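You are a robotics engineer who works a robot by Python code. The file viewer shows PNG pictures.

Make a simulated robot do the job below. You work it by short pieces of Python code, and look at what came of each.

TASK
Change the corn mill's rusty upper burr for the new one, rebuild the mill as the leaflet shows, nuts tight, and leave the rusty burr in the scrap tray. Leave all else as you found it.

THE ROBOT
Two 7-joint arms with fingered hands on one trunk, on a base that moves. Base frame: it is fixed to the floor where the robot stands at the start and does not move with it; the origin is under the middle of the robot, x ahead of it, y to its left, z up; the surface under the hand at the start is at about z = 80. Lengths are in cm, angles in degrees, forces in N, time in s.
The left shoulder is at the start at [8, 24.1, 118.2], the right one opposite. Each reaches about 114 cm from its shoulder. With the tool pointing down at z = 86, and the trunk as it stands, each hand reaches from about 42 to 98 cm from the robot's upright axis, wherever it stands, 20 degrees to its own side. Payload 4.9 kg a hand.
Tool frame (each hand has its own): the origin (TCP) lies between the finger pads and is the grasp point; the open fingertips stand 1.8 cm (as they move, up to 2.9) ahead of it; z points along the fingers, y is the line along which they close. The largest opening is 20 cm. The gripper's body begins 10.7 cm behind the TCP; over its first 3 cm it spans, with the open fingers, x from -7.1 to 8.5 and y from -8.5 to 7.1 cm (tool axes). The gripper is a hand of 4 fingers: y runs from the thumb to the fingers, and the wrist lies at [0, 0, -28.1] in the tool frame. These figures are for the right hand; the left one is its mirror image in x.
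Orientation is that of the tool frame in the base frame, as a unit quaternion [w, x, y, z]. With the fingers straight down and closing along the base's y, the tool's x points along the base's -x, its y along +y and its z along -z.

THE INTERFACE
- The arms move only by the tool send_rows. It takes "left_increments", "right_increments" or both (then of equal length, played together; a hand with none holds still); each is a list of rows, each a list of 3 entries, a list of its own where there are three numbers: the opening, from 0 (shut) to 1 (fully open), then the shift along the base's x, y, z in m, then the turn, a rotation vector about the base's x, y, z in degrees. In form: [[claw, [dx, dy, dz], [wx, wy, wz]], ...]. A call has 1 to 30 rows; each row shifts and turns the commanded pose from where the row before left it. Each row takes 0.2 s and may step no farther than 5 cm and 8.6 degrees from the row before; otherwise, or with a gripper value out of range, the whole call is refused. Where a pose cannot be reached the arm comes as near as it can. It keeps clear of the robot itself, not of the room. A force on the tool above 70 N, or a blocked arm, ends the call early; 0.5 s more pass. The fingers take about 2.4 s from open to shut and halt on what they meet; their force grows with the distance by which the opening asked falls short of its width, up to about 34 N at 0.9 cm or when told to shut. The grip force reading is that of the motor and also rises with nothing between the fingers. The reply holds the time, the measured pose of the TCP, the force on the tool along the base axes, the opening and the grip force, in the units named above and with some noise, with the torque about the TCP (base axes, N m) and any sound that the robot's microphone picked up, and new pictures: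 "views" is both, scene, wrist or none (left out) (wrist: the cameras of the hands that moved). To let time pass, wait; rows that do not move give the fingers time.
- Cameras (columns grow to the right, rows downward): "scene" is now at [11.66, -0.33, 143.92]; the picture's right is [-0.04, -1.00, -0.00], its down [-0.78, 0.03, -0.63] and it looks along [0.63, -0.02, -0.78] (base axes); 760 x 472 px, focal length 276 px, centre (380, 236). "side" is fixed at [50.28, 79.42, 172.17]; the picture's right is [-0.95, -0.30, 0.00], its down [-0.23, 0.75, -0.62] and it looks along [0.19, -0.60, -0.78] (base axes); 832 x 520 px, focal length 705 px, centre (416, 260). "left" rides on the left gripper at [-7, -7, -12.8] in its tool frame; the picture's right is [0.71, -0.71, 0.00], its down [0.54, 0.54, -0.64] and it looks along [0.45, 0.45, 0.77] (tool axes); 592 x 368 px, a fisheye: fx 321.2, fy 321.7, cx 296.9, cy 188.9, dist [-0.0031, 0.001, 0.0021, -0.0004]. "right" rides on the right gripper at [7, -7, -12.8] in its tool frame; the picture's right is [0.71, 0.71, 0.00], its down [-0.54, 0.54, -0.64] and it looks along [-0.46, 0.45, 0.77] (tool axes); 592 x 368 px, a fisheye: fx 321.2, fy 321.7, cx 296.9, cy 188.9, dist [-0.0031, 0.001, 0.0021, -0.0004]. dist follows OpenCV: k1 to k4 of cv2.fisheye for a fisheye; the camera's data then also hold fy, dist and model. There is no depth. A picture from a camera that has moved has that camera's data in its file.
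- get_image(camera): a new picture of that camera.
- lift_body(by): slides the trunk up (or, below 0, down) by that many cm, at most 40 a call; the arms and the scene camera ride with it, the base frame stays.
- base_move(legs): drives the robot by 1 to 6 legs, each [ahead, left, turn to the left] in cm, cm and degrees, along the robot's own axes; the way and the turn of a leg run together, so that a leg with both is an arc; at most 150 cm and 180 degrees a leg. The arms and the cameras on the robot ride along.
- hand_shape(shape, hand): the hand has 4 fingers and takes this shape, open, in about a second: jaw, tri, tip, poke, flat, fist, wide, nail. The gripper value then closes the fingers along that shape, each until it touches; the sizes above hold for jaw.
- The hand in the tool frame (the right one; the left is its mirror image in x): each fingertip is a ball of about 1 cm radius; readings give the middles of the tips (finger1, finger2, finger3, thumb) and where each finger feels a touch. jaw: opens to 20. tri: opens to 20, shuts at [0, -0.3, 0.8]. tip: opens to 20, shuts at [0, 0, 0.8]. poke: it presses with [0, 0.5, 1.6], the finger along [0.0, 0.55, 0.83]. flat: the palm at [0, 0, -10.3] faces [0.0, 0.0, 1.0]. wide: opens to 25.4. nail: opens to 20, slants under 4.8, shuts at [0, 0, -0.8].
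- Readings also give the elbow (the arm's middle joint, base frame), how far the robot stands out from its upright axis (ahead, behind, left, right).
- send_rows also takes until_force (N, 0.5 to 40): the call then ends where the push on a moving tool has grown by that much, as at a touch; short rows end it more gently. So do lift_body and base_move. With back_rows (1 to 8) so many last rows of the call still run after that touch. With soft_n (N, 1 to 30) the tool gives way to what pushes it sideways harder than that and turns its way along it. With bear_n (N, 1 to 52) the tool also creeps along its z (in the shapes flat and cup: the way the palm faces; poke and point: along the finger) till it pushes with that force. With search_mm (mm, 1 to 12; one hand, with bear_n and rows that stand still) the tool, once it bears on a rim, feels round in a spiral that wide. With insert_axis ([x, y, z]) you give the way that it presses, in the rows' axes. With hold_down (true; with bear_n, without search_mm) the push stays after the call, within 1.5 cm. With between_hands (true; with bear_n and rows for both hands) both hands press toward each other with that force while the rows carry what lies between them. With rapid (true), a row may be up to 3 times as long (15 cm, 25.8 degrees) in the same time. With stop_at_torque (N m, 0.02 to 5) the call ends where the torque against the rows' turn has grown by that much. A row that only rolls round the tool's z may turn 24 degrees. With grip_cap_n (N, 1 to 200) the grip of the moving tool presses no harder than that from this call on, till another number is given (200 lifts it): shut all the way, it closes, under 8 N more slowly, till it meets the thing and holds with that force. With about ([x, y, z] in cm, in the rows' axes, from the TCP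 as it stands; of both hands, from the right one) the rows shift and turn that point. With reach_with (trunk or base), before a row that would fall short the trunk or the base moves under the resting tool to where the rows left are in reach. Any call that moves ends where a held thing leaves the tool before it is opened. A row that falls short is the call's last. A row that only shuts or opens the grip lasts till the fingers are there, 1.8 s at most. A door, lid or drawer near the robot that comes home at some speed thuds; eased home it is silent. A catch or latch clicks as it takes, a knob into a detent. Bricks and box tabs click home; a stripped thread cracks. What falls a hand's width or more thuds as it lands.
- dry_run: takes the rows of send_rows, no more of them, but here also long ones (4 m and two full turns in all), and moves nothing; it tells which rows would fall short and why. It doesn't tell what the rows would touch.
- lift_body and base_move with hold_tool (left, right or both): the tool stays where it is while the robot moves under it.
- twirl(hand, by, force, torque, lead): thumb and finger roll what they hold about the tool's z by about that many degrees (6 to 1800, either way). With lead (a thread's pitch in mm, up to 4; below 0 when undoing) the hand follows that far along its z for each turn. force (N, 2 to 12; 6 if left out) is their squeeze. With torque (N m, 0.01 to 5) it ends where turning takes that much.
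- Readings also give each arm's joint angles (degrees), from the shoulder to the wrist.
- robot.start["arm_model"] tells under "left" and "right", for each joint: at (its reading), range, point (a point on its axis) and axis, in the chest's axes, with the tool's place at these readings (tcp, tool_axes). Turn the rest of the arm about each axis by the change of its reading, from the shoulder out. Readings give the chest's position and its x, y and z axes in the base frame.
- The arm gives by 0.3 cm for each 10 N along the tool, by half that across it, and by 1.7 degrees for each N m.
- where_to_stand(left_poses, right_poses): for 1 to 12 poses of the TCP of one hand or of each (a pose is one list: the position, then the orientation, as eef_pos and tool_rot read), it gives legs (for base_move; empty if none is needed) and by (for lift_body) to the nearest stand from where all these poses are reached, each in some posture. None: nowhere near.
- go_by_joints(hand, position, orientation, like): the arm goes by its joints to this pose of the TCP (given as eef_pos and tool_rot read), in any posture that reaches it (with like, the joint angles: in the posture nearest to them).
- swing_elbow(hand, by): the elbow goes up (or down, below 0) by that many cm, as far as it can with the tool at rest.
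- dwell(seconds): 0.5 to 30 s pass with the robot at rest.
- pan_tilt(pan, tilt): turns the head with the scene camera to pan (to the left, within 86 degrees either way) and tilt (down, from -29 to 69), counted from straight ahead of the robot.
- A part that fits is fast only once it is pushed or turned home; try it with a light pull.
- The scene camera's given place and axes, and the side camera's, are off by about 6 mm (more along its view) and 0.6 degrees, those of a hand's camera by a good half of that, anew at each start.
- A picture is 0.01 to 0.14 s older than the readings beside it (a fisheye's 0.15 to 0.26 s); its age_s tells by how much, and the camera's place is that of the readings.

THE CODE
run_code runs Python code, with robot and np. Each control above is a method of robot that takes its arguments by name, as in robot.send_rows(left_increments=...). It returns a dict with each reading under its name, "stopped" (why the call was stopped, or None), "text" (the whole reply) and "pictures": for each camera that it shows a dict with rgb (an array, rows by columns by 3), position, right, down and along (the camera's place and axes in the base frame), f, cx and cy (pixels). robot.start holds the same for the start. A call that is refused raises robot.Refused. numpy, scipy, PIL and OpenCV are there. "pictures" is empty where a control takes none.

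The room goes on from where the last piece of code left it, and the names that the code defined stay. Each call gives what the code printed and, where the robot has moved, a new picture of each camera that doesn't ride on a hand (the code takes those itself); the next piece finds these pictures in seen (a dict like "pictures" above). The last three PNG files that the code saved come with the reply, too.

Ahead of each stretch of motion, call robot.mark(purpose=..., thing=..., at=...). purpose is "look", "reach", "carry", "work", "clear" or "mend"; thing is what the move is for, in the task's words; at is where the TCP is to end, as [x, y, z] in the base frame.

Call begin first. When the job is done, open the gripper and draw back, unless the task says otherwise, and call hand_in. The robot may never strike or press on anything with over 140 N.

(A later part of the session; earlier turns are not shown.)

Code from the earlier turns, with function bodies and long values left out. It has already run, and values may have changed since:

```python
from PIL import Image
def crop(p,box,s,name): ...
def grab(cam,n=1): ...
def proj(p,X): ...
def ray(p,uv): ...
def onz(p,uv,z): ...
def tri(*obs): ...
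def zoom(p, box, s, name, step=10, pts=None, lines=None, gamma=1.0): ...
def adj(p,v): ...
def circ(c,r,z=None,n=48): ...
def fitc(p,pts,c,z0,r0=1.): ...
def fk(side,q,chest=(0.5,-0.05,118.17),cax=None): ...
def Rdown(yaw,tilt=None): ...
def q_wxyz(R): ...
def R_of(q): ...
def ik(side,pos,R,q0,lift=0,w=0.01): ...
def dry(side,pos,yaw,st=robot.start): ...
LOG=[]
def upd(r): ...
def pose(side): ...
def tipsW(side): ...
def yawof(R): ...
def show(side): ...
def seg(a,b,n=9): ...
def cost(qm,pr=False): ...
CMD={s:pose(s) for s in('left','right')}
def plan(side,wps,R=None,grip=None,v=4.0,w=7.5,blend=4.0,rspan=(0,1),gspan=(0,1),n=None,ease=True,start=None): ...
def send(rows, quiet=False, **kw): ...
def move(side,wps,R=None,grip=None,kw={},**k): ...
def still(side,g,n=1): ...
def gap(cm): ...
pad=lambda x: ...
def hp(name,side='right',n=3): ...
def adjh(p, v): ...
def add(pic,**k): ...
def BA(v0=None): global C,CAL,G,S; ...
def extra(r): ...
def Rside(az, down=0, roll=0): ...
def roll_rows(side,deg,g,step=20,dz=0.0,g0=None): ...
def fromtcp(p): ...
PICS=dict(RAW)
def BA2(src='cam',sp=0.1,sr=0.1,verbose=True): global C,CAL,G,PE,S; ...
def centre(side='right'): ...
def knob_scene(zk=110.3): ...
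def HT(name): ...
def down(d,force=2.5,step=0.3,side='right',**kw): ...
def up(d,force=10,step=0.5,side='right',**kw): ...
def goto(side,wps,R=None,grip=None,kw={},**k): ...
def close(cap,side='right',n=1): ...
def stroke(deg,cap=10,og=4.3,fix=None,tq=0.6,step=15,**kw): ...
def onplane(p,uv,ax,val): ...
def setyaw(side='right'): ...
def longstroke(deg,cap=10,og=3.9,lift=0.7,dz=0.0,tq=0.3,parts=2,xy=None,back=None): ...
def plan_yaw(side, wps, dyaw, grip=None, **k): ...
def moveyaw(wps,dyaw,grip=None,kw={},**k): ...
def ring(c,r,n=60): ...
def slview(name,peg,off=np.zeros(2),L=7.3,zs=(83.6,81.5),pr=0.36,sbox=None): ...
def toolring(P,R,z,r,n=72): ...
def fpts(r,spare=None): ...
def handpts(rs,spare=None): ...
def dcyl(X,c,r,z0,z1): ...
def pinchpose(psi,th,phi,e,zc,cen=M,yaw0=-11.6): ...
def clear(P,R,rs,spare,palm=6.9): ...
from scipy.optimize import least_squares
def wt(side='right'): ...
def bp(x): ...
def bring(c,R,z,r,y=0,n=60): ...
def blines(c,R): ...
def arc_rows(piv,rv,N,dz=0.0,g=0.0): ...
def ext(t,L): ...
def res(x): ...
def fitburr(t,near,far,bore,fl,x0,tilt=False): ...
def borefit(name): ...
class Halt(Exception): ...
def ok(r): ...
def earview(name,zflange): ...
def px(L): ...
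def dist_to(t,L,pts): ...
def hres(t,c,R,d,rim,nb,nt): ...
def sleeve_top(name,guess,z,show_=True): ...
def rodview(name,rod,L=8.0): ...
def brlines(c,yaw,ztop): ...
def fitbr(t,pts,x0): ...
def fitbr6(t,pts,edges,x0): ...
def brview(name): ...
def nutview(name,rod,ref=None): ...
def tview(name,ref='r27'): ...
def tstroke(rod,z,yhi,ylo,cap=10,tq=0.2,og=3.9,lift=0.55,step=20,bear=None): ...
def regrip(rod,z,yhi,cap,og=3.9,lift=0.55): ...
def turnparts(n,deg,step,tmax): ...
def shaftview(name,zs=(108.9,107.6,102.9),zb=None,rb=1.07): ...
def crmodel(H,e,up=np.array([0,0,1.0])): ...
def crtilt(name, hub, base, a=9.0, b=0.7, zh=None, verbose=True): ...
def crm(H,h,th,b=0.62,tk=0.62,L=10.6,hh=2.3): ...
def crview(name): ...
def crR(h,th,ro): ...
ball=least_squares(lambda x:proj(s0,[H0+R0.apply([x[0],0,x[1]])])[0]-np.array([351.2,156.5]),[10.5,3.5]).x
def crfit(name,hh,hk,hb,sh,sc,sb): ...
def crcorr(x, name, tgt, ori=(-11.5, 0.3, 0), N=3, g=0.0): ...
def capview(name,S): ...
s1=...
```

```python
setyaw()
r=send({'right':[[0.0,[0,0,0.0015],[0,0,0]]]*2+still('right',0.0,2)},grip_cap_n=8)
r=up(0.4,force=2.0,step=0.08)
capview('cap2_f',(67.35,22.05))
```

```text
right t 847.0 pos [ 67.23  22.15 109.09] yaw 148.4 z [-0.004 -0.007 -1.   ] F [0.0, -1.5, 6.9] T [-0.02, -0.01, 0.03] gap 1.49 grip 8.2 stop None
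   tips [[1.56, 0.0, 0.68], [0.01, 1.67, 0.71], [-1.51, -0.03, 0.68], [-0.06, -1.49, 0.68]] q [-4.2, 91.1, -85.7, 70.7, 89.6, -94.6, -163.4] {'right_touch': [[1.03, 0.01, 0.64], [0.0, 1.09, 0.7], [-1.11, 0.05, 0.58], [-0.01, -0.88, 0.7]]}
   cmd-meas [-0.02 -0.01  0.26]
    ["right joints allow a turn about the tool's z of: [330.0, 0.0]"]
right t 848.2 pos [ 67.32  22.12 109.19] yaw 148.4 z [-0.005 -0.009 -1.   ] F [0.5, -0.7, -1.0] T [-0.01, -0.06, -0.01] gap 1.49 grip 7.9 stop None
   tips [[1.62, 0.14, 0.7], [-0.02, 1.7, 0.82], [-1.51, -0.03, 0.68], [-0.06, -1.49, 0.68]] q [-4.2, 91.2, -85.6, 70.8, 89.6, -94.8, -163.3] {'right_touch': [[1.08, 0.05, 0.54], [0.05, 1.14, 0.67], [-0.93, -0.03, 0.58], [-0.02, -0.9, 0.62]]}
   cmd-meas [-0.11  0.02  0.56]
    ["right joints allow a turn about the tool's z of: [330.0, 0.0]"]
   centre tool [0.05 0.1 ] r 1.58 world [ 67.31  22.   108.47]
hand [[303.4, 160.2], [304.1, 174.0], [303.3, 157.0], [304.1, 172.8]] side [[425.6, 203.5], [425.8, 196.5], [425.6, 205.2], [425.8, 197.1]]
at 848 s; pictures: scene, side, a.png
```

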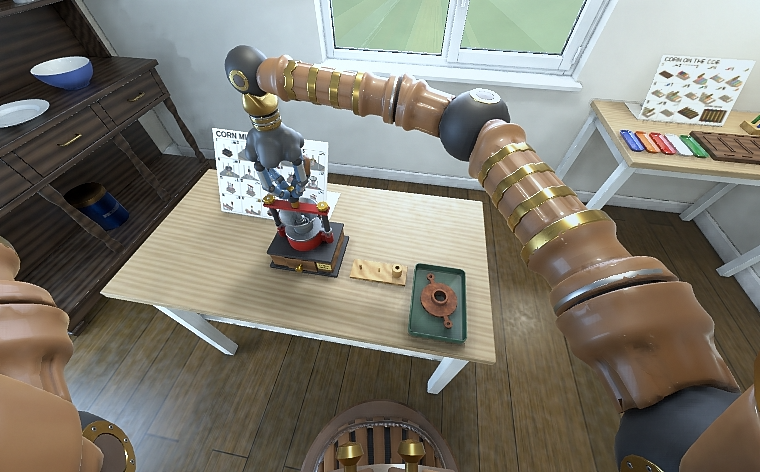

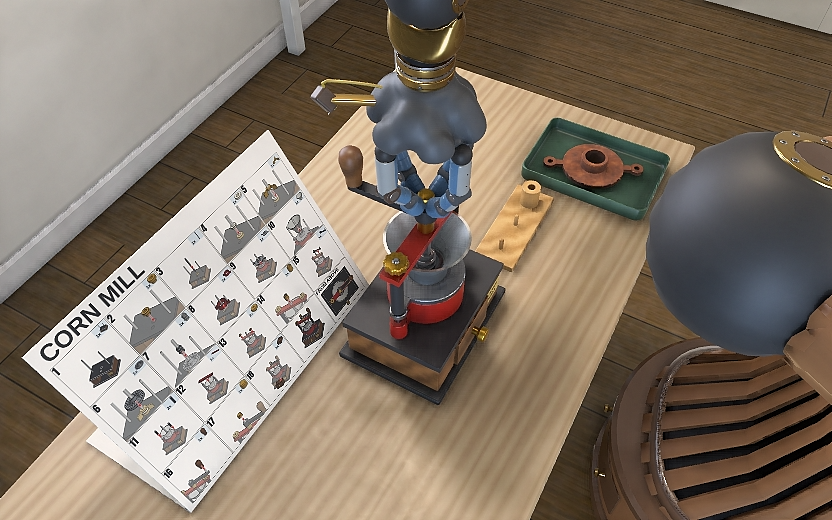

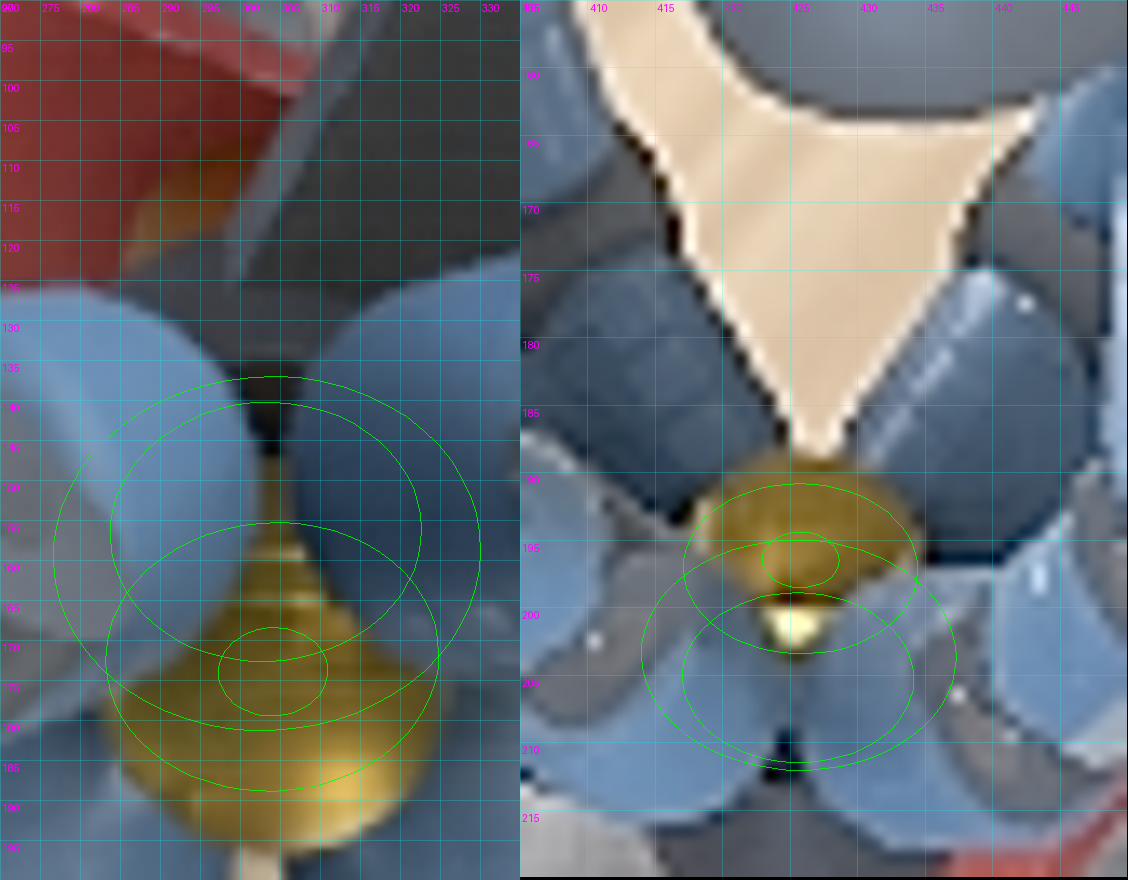

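```python
r=up(0.24,force=2.0,step=0.06)
r2=robot.dwell(seconds=0.5); upd(r2); show('right')
capview('cap2_g',(67.35,22.05))
```

```text
right t 849.4 pos [ 67.37  22.11 109.2 ] yaw 148.4 z [-0.005 -0.009 -1.   ] F [0.1, -1.6, -1.3] T [0.01, 0.02, 0.0] gap 1.45 grip 8.3 stop stopped in row 3 (right hand): the force on the tool changed by as much as was asked; the commanded pose now lies on the row's line, as far along as the tool got
   tips [[1.62, 0.14, 0.7], [-0.12, 1.7, 0.82], [-1.62, -0.05, 0.64], [-0.06, -1.49, 0.68]] q [-4.2, 91.1, -85.6, 70.8, 89.5, -94.8, -163.3] {'right_touch': [[1.08, 0.11, 0.62], [0.02, 1.13, 0.71], [-0.99, 0.01, 0.62], [0.03, -0.89, 0.62]]}
   cmd-meas [0. 0. 0.]
    ["right joints allow a turn about the tool's z of: [330.0, 0.0]", "stopped in row 3 (right hand): the force on the tool changed by as much as was asked; the commanded pose now lies on the row's line, as far along as the tool got"]
right t 850.0 pos [ 67.37  22.11 109.2 ] yaw 148.4 z [-0.005 -0.009 -1.   ] F [-0.8, -1.8, -1.8] T [-0.01, 0.02, 0.03] gap 1.44 grip 7.9 stop None
   tips [[1.62, 0.14, 0.7], [-0.12, 1.7, 0.82], [-1.62, -0.05, 0.64], [-0.06, -1.49, 0.68]] q [-4.2, 91.1, -85.6, 70.8, 89.5, -94.8, -163.3] {'right_touch': [[1.12, 0.09, 0.55], [-0.01, 1.12, 0.77], [-0.96, -0.07, 0.56], [0.0, -0.88, 0.8]]}
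   centre tool [-0.    0.11] r 1.61 world [ 67.31  22.01 108.49]
hand [[303.0, 160.8], [303.7, 174.7], [302.9, 157.7], [303.6, 173.5]] side [[425.6, 203.5], [425.8, 196.5], [425.6, 205.1], [425.8, 197.0]]
at 850 s; pictures: scene, side, a.png
```

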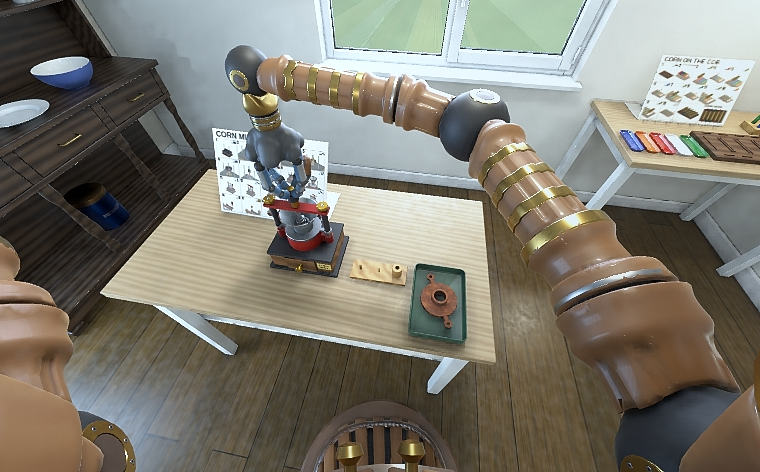

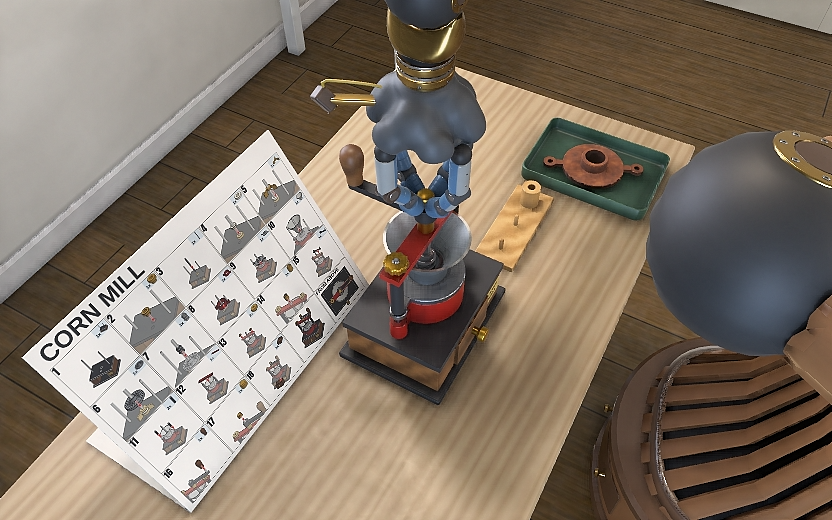

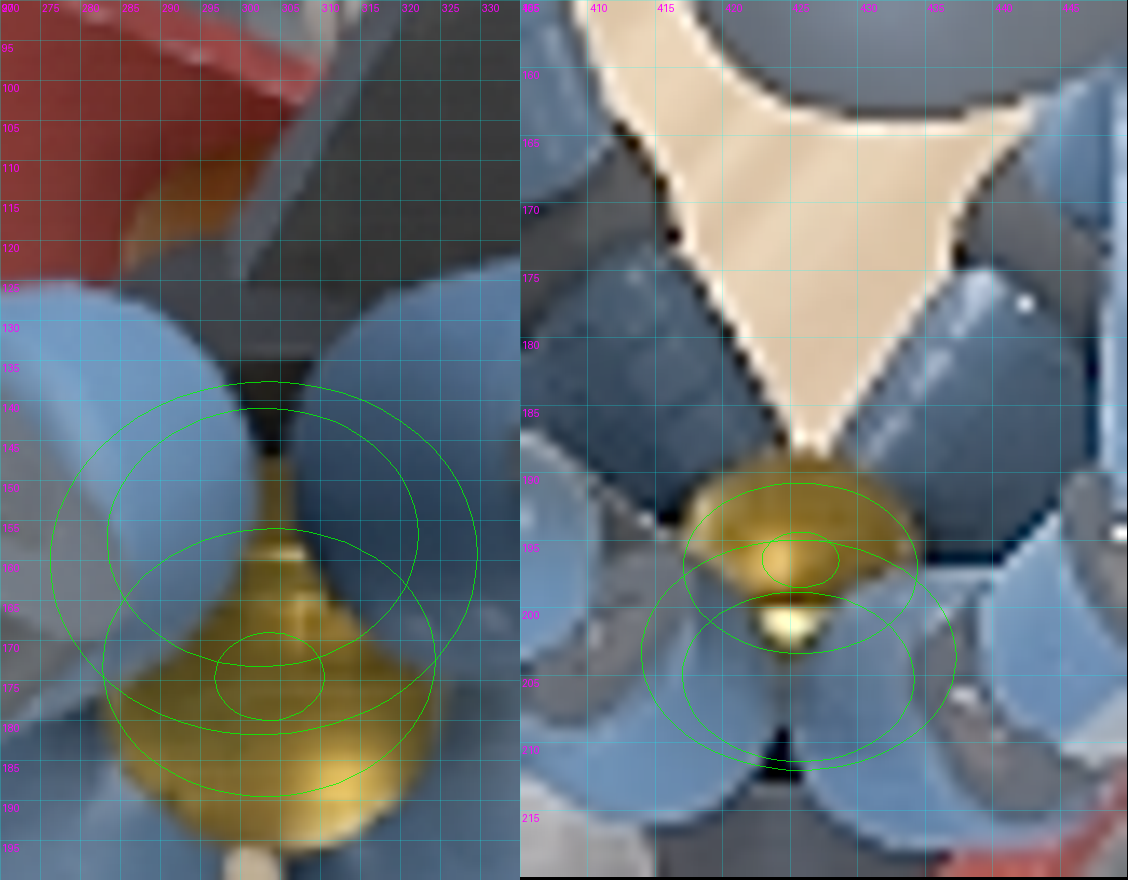

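```python
setyaw()
try:
    robot.mark(purpose='clear',thing='cap nut',at=[67.35,22.1,115])
    ok(send({'right':still('right',gap(4.6),1)}))
except Halt as e: print('HALT',e)
s=grab('side',8); sa=adj(s,CAL[:6]); hp('cap2_h')
zoom(sa,(330,135,450,235),9,'a.png',step=5,gamma=0.75,lines=[ring(np.array([67.3,22.0,107.65])+crR(-12.4,1.7,0).apply([ball[0],0,ball[1]]),1.45)])
im=Image.new('RGB',(760*2,760)); im.paste(zoom(PICS['cap2_h'],(255,115,350,210),8,None,step=5,gamma=0.8),(0,0)); im.paste(zoom(PICS['r6'],(255,115,350,210),8,None,step=5,gamma=0.8),(760,0)); im.save('b.png')
```

```text
right t 851.4 pos [ 67.37  22.16 109.22] yaw 148.4 z [-0.004 -0.007 -1.   ] F [0.2, 0.1, 0.1] T [0.01, 0.01, 0.04] gap 4.66 grip 0.0 stop None
   tips [[3.27, -0.03, 0.81], [0.03, 3.36, 0.85], [-3.27, -0.05, 0.85], [-0.01, -3.27, 0.82]] q [-4.2, 91.1, -85.6, 70.8, 89.5, -94.8, -163.3] {}
   cmd-meas [ 0.   -0.05 -0.02]
    ["right joints allow a turn about the tool's z of: [330.0, 0.0]"]
at 851 s; pictures: scene, side, a.png, b.png
```

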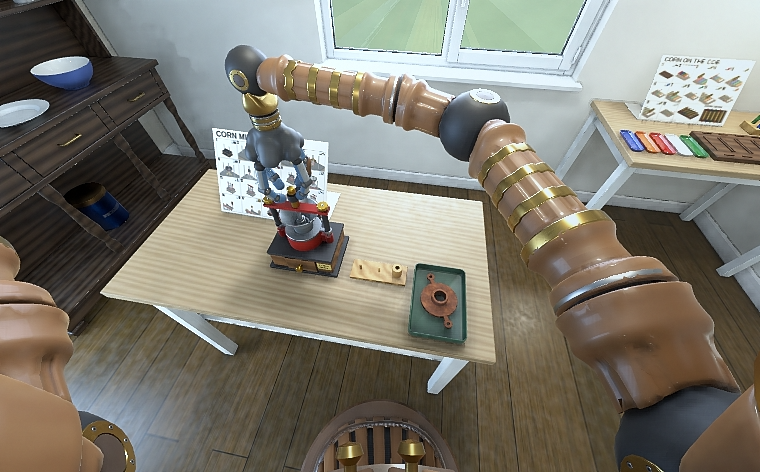

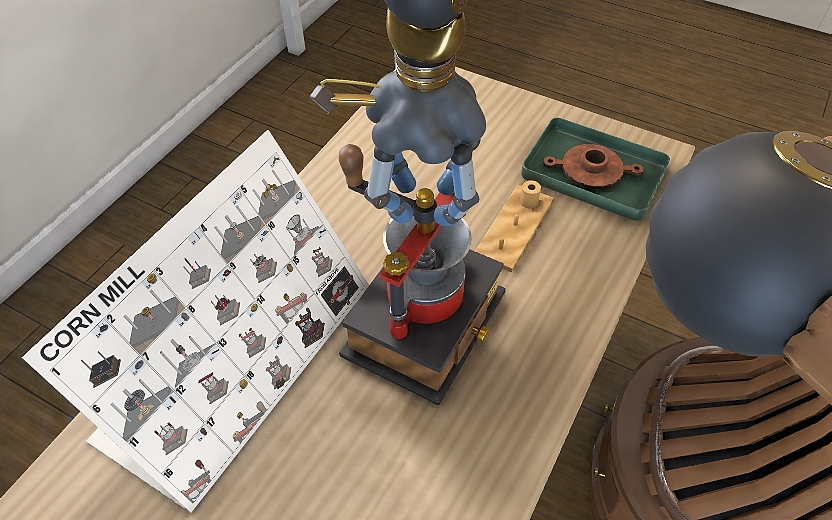

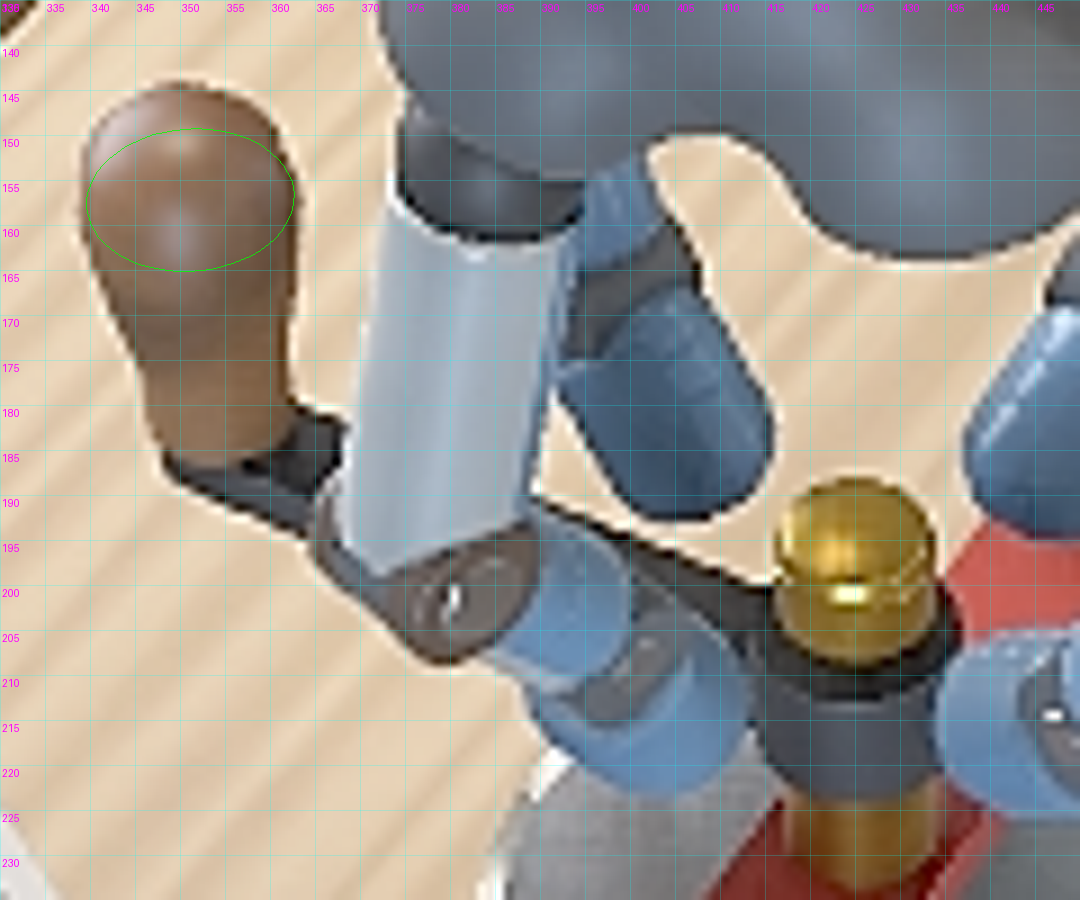

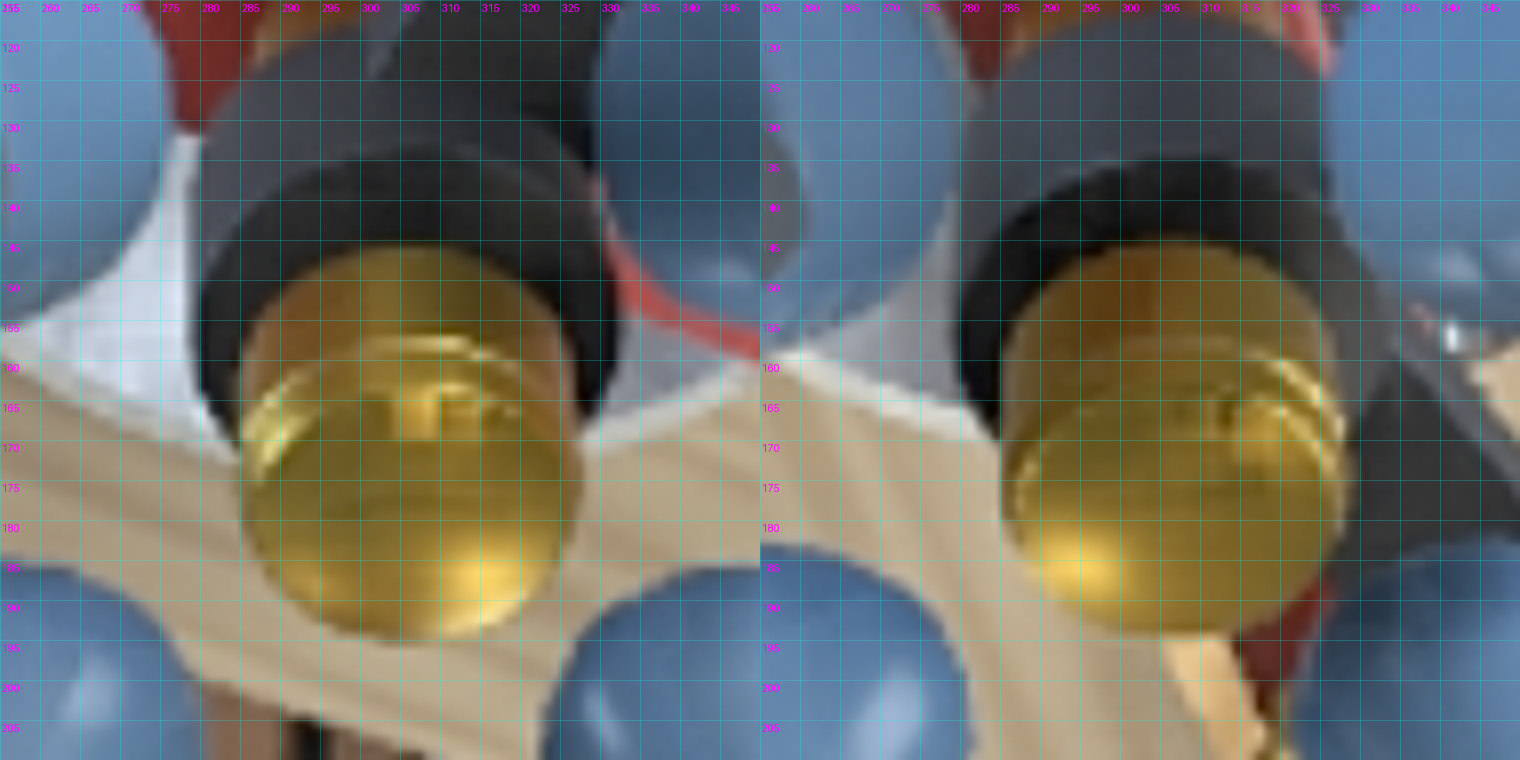

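```python
K=onz(sa,(351,156.5),110.4); print(K, np.degrees(np.arctan2(K[1]-21.95,K[0]-67.3)), np.hypot(K[1]-21.95,K[0]-67.3))
try:
    robot.mark(purpose='reach',thing='crank',at=[K[0],K[1],111.2])
    ok(moveyaw([[67.37,22.15,116.5],[K[0],K[1],117],[K[0],K[1],114.8]],33-yawof(CMD['right'][1]),gap(5.0),v=3.5,blend=[2.5,2],rspan=(0.15,0.85)))
except Halt as e: print('HALT',e)
hp('knob_a'); t=HT('knob_a'); s=grab('side',6); sa=adj(s,CAL[:6]); c=centre()
A=zoom(t,(260,95,345,200),8,None,step=5,lines=[ring([K[0],K[1],110.4],1.45),ring([c[0],c[1],110.4],1.45)])
B=zoom(sa,(320,110,385,195),9,None,step=5,lines=[ring([c[0],c[1],110.4],1.45)])
im=Image.new('RGB',(680+585,840)); im.paste(A,(0,0)); im.paste(B,(680,0)); im.save('a.png')
```

```text
[ 77.95518982  19.55235258 110.4       ] -12.681559188812587 10.921619992383807
right t 855.7 pos [ 77.89  19.66 114.89] yaw 33.0 z [-0.008  0.006 -1.   ] F [0.1, 0.5, 0.6] T [0.0, 0.0, 0.01] gap 4.74 grip 0.1 stop None
   tips [[3.4, 0.04, 0.81], [0.01, 3.36, 0.8], [-3.35, 0.01, 0.91], [0.0, -3.43, 0.89]] q [-9.8, 95.2, -83.8, 45.9, 89.9, -97.7, -67.0] {}
   cmd-meas [ 0.07 -0.11 -0.09]
    ["right joints allow a turn about the tool's z of: [240.0, -100.0]"]
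   centre tool [ 0.03 -0.04] r 3.39 world [ 77.88  19.62 114.04]
at 856 s; pictures: scene, side, a.png
```

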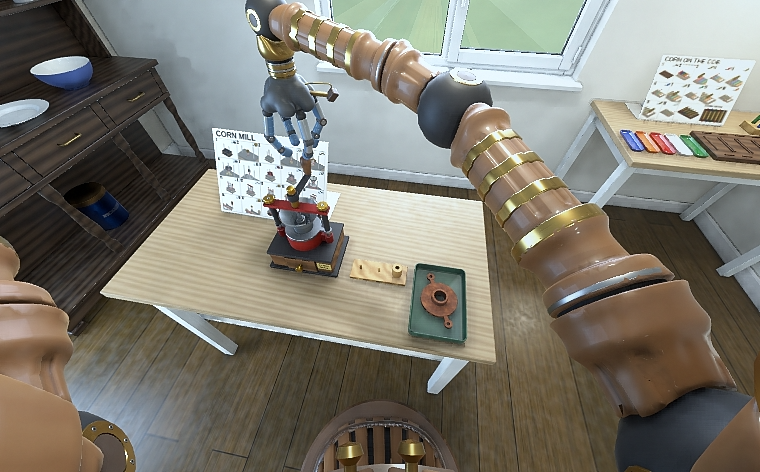

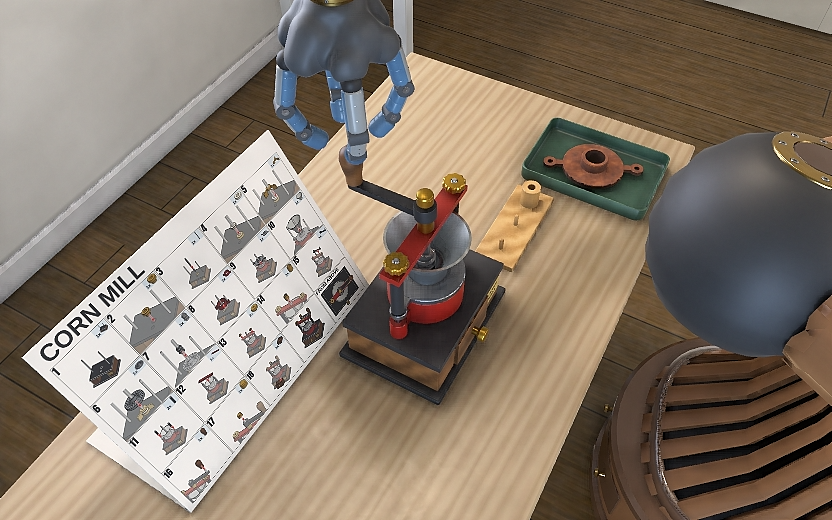

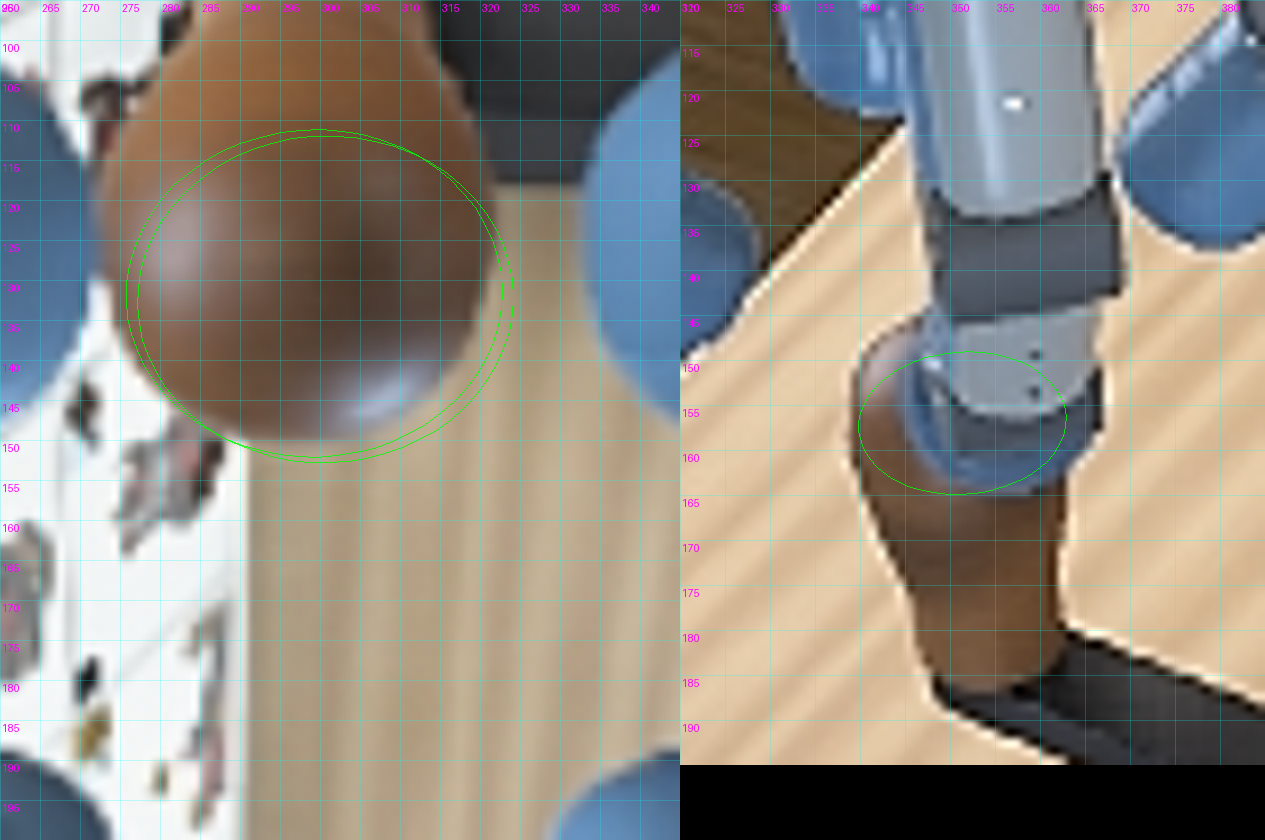

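```python
K=least_squares(lambda x:np.r_[proj(t,[x])[0]-[297,125.5],proj(sa,[x])[0]-[351,156.5]],K).x; print(K)
C=np.array([67.3,21.93]); a0=np.degrees(np.arctan2(K[1]-C[1],K[0]-C[0])); print(a0,np.hypot(*(K[:2]-C)))
try:
    P,Rm=pose('right'); CMD['right']=((P+CMD['right'][0])/2,Rm)
    ok(move('right',[[K[0],K[1],K[2]+0.9]],Rdown(33),gap(3.3),kw=dict(until_force=6,quiet=True),v=1.3,gspan=(0.5,1)))
    show('right')
    robot.mark(purpose='work',thing='crank',at=[65.0,11.2,K[2]+0.9])
    piv=np.array([C[0],C[1],K[2]+0.9])
    rows=arc_rows(piv,[0,0,-101.8-a0-1.2],16,g=gap(3.3))
    r=send({'right':rows},until_force=8)
except Halt as e: print('HALT',e)
s=grab('side',8); hp('knob_b')
s00=robot.start['pictures']['side']
box=(370,110,520,350)
im=Image.new('RGB',(600*2,960)); im.paste(zoom(s00,box,4,None,step=0),(0,0)); im.paste(zoom(s,box,4,None,step=0),(600,0)); im.save('a.png')
```

```text
[ 78.04079641  19.2289191  110.06543068]
-14.115952123464464 11.075222146070189
right t 858.1 pos [ 78.01  19.35 110.95] yaw 33.0 z [ 0.001  0.004 -1.   ] F [0.1, 0.5, -0.2] T [0.0, 0.02, 0.02] gap 3.47 grip 0.0 stop None
   tips [[2.43, -0.01, 0.58], [-0.07, 2.48, 0.71], [-2.28, 0.05, 0.7], [0.02, -2.41, 0.75]] q [-8.4, 93.2, -86.0, 48.5, 89.7, -94.6, -66.0] {'right_touch': [[1.47, -0.12, 0.83], None, [-1.42, -0.01, 0.74], None]}
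right t 865.5 pos [ 64.79  11.13 110.96] yaw -56.3 z [ 0.001 -0.007 -1.   ] F [0.8, 0.0, -0.3] T [-0.01, -0.02, 0.0] gap 3.3 grip 0.0 stop None
   tips [[2.63, 0.03, 0.79], [0.04, 2.55, 0.76], [-2.62, -0.06, 0.82], [0.03, -2.62, 0.84]] q [11.1, 92.2, -84.5, 90.3, 92.0, -95.7, 45.7] {'right_touch': [None, [0.0, 1.78, 0.77], None, None]}
   cmd-meas [0.02 0.01 0.01]
    ["right joints allow a turn about the tool's z of: [140.0, -210.0]"]
at 866 s; pictures: scene, side, a.png
```

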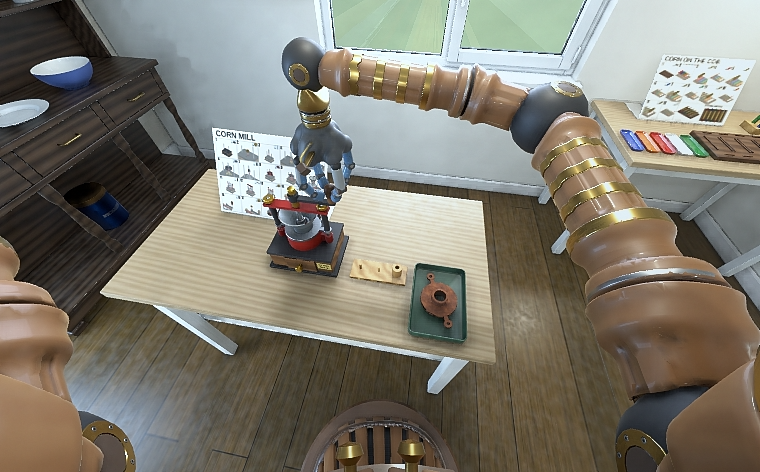

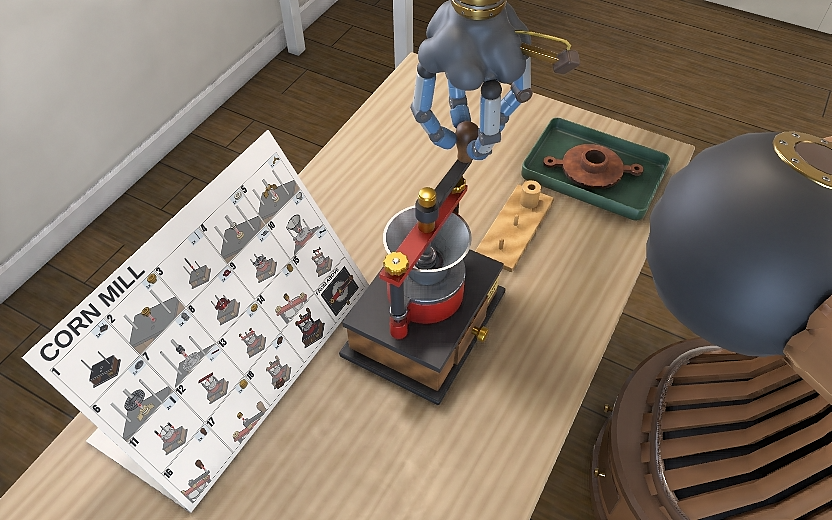

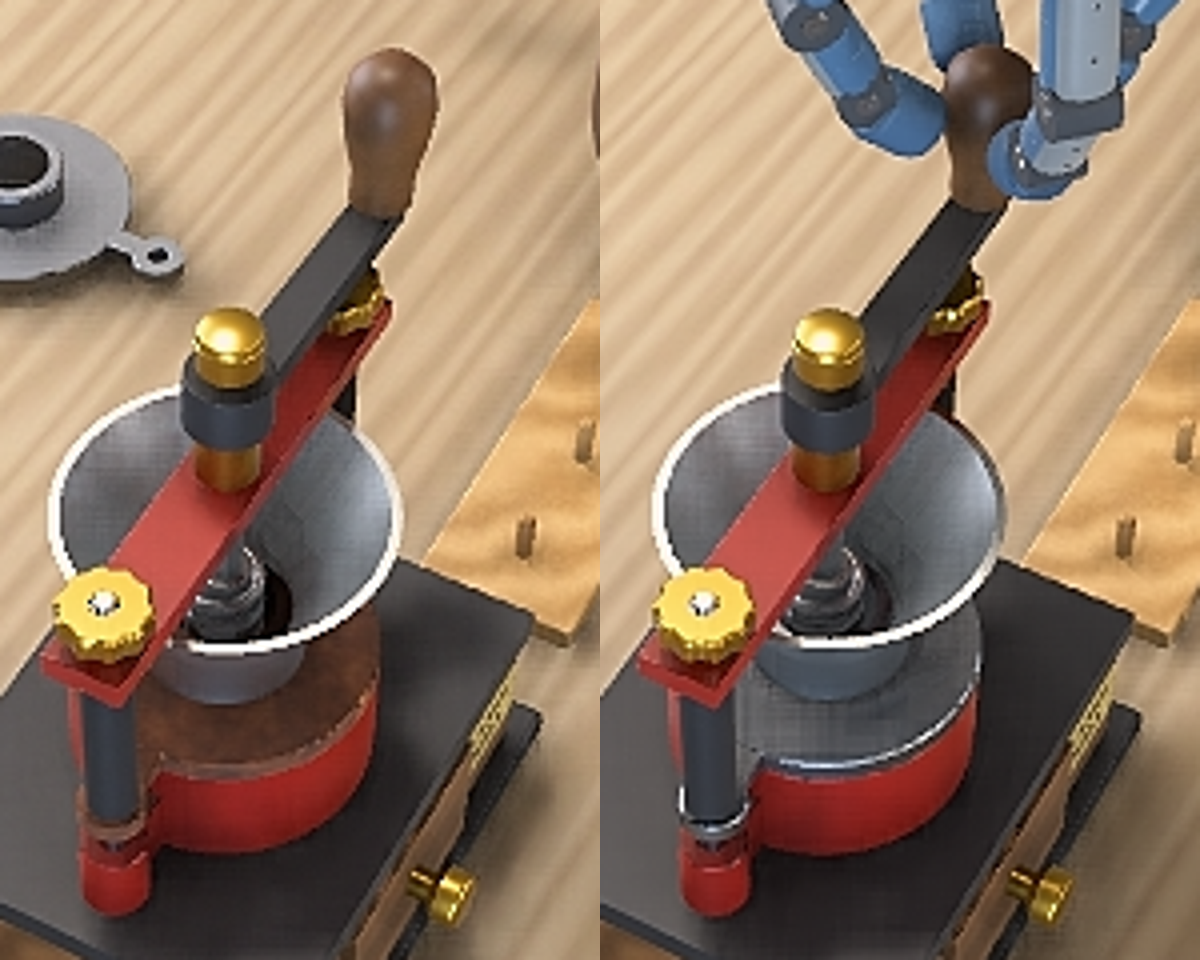

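```python
robot.mark(purpose='clear',thing='crank',at=[56,-18,124])
try:
    ok(send({'right':still('right',gap(5.5),1)},quiet=True))
    p0=CMD['right'][0]
    ok(move('right',[[p0[0],p0[1],119],[62,2,123],[56,-18,124]],Rdown(-10),gap(12),v=4.2,blend=[3,6],rspan=(0.3,1),gspan=(0.3,1)))
except Halt as e: print('HALT',e)
s=grab('side',16); PICS['s_final']=s
box=(370,110,520,350)
im=Image.new('RGB',(750*2,1200)); im.paste(zoom(s00,box,5,None,step=10),(0,0)); im.paste(zoom(s,box,5,None,step=10),(750,0)); im.save('a.png')
im=Image.new('RGB',(832*2,520)); im.paste(Image.fromarray(s00['rgb']),(0,0)); im.paste(Image.fromarray(s['rgb']),(832,0)); im.save('b.png')
show('left')
```

```text
right t 869.3 pos [ 55.99 -18.   124.08] yaw -10.2 z [ 0.002 -0.    -1.   ] F [-0.3, -0.2, 0.2] T [-0.04, 0.02, -0.01] gap 11.82 grip 0.1 stop None
   tips [[6.87, -0.02, 0.74], [-0.07, 6.9, 0.81], [-6.92, 0.05, 0.88], [-0.02, -6.92, 0.81]] q [50.5, 102.3, -71.7, 117.7, 109.5, -99.8, -8.8] {}
   cmd-meas [ 0.01  0.   -0.08]
    ["right joints allow a turn about the tool's z of: [120.0, -160.0]"]
left t 869.3 pos [  5.72  75.   116.06] yaw 44.9 z [ 0.004  0.002 -1.   ] F [-0.9, -0.8, -0.2] T [-0.02, 0.01, 0.05] gap 19.97 grip 0.0 stop None
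   tips [[-14.57, 0.02, -1.25], [-0.02, 11.02, 0.76], [14.59, -0.03, -1.36], [-0.01, -11.05, 0.82]] q [36.2, 105.4, 85.1, 117.3, -105.5, -87.5, -18.9] {}
at 869 s; pictures: scene, side, a.png, b.png
```

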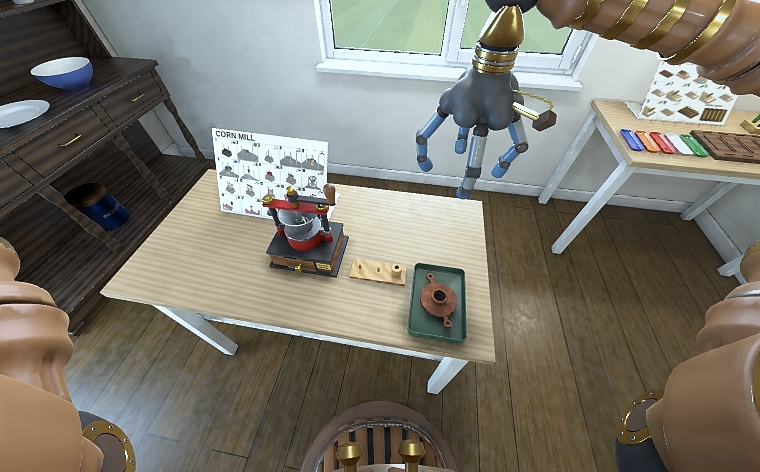

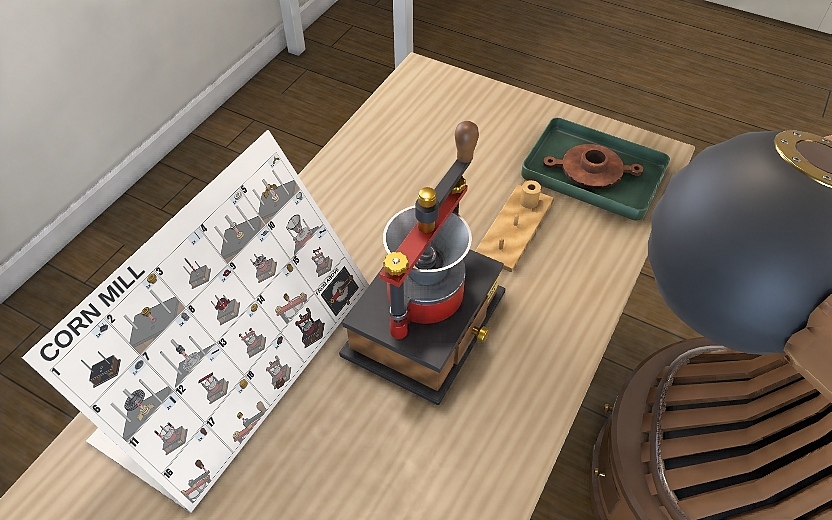

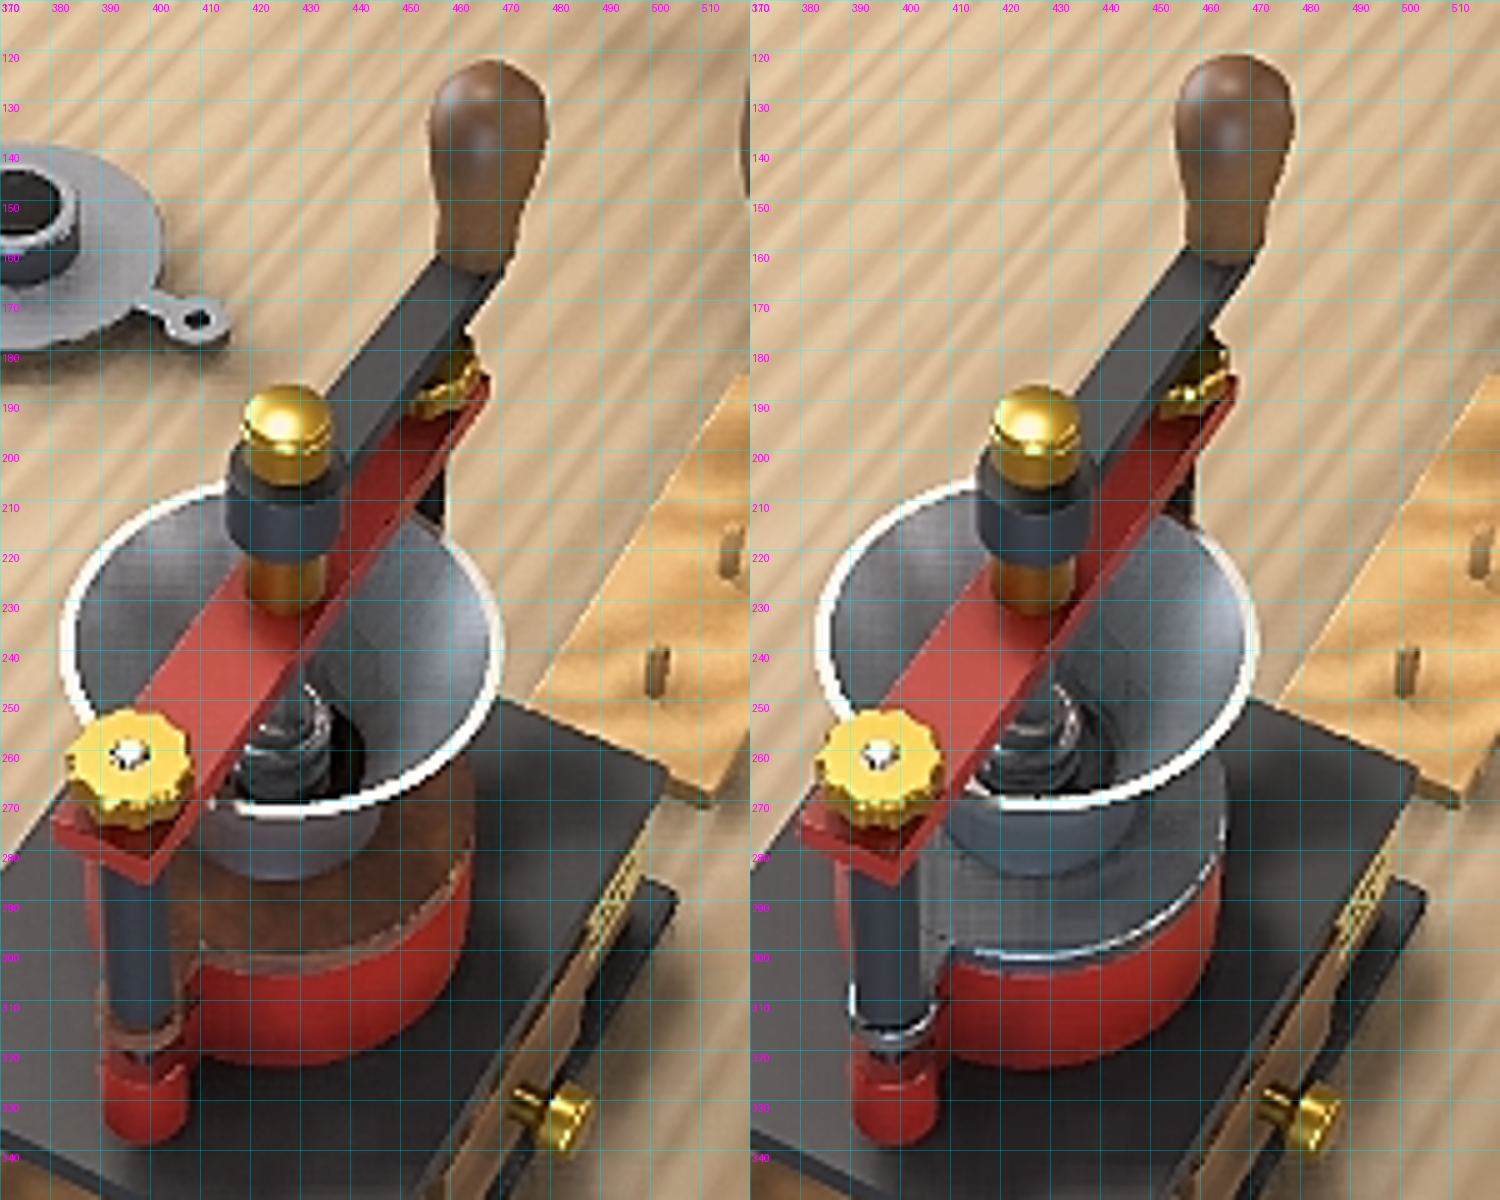

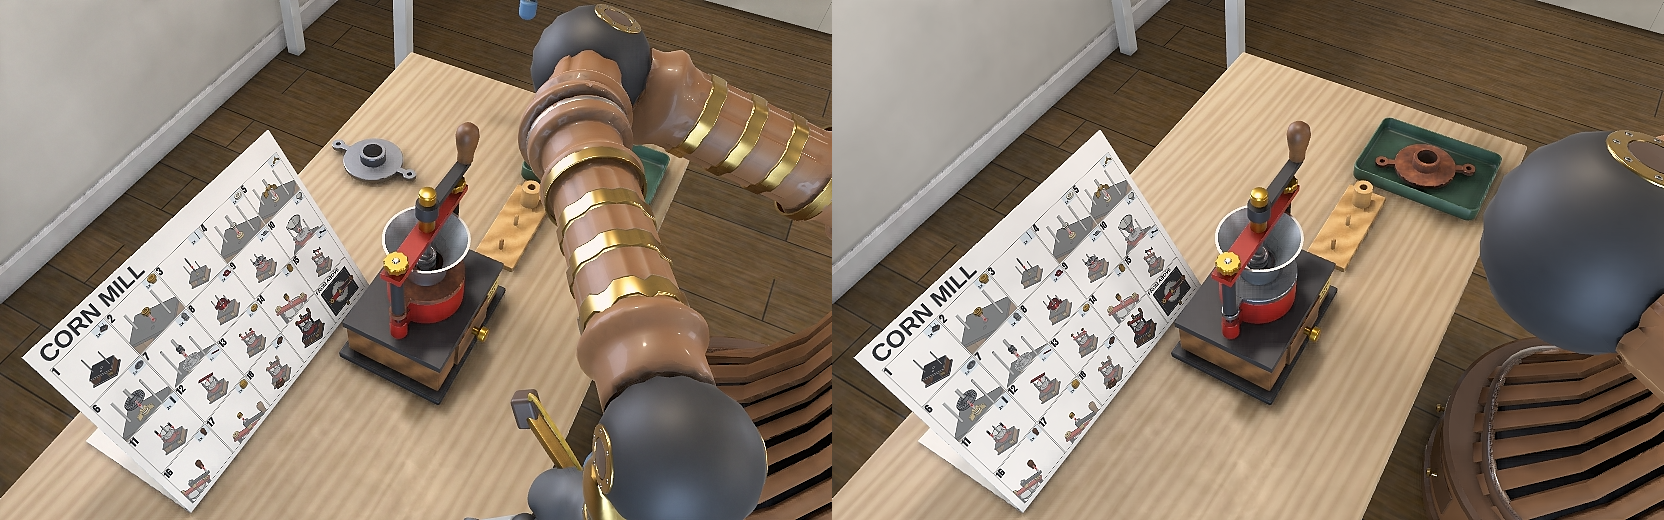

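```python
c=grab('scene',16)
A=zoom(c,(255,175,355,285),7,None,step=0); B=zoom(s,(510,105,685,230),4.5,None,step=0)
im=Image.new('RGB',(700+790,770)); im.paste(A,(0,0)); im.paste(B,(700,0)); im.save('a.png')
print([(l['time_s'],l['heard']) for l in LOG if 'heard' in l])
print(max(np.linalg.norm(l['right_wrist_force']) for l in LOG if 'right_wrist_force' in l))
```

```text
[(35.4, 'pop'), (846.0, 'snap')]
12.51918527700585
at 869 s; pictures: a.png
```

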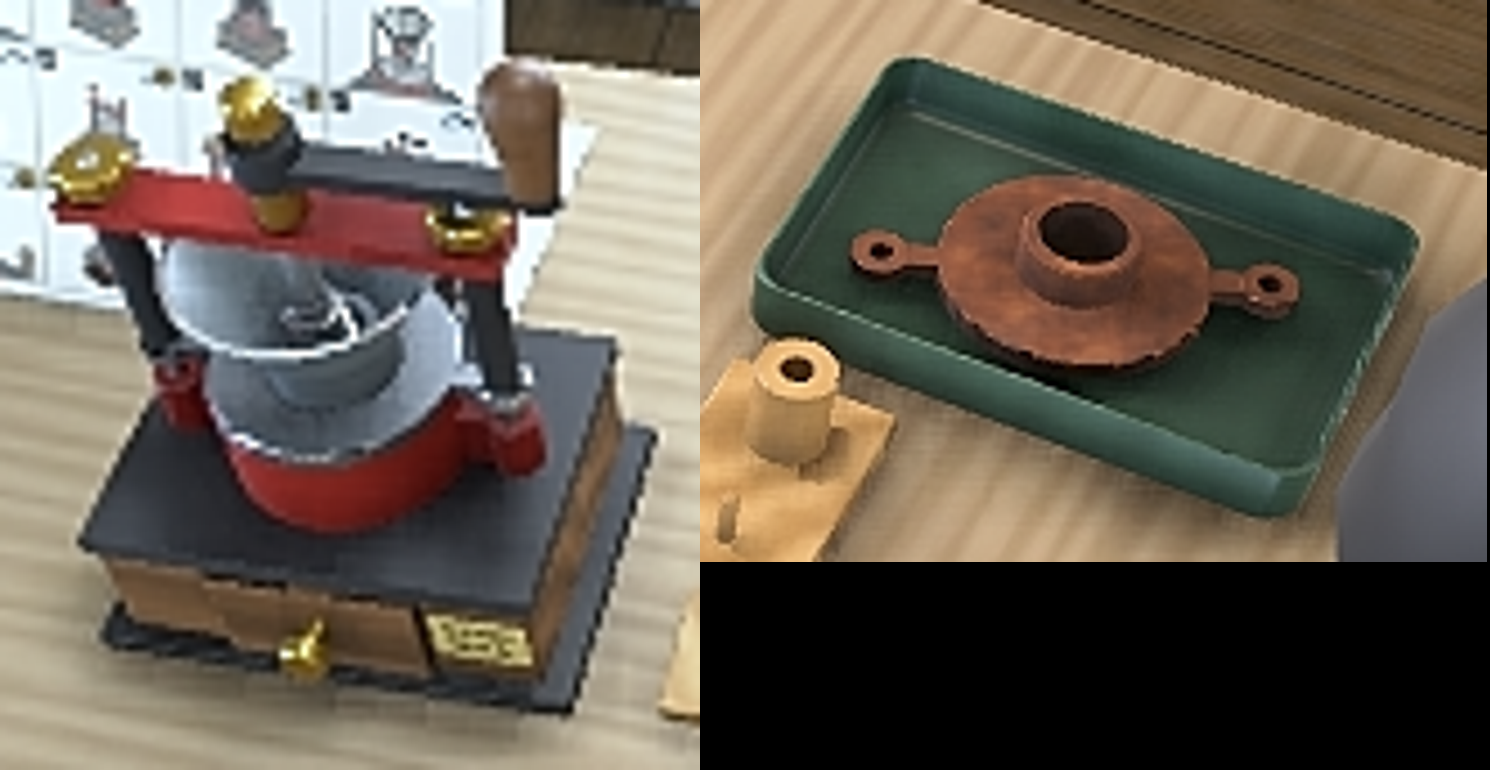

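Request:
hand_in()

```text
Handed in.
```

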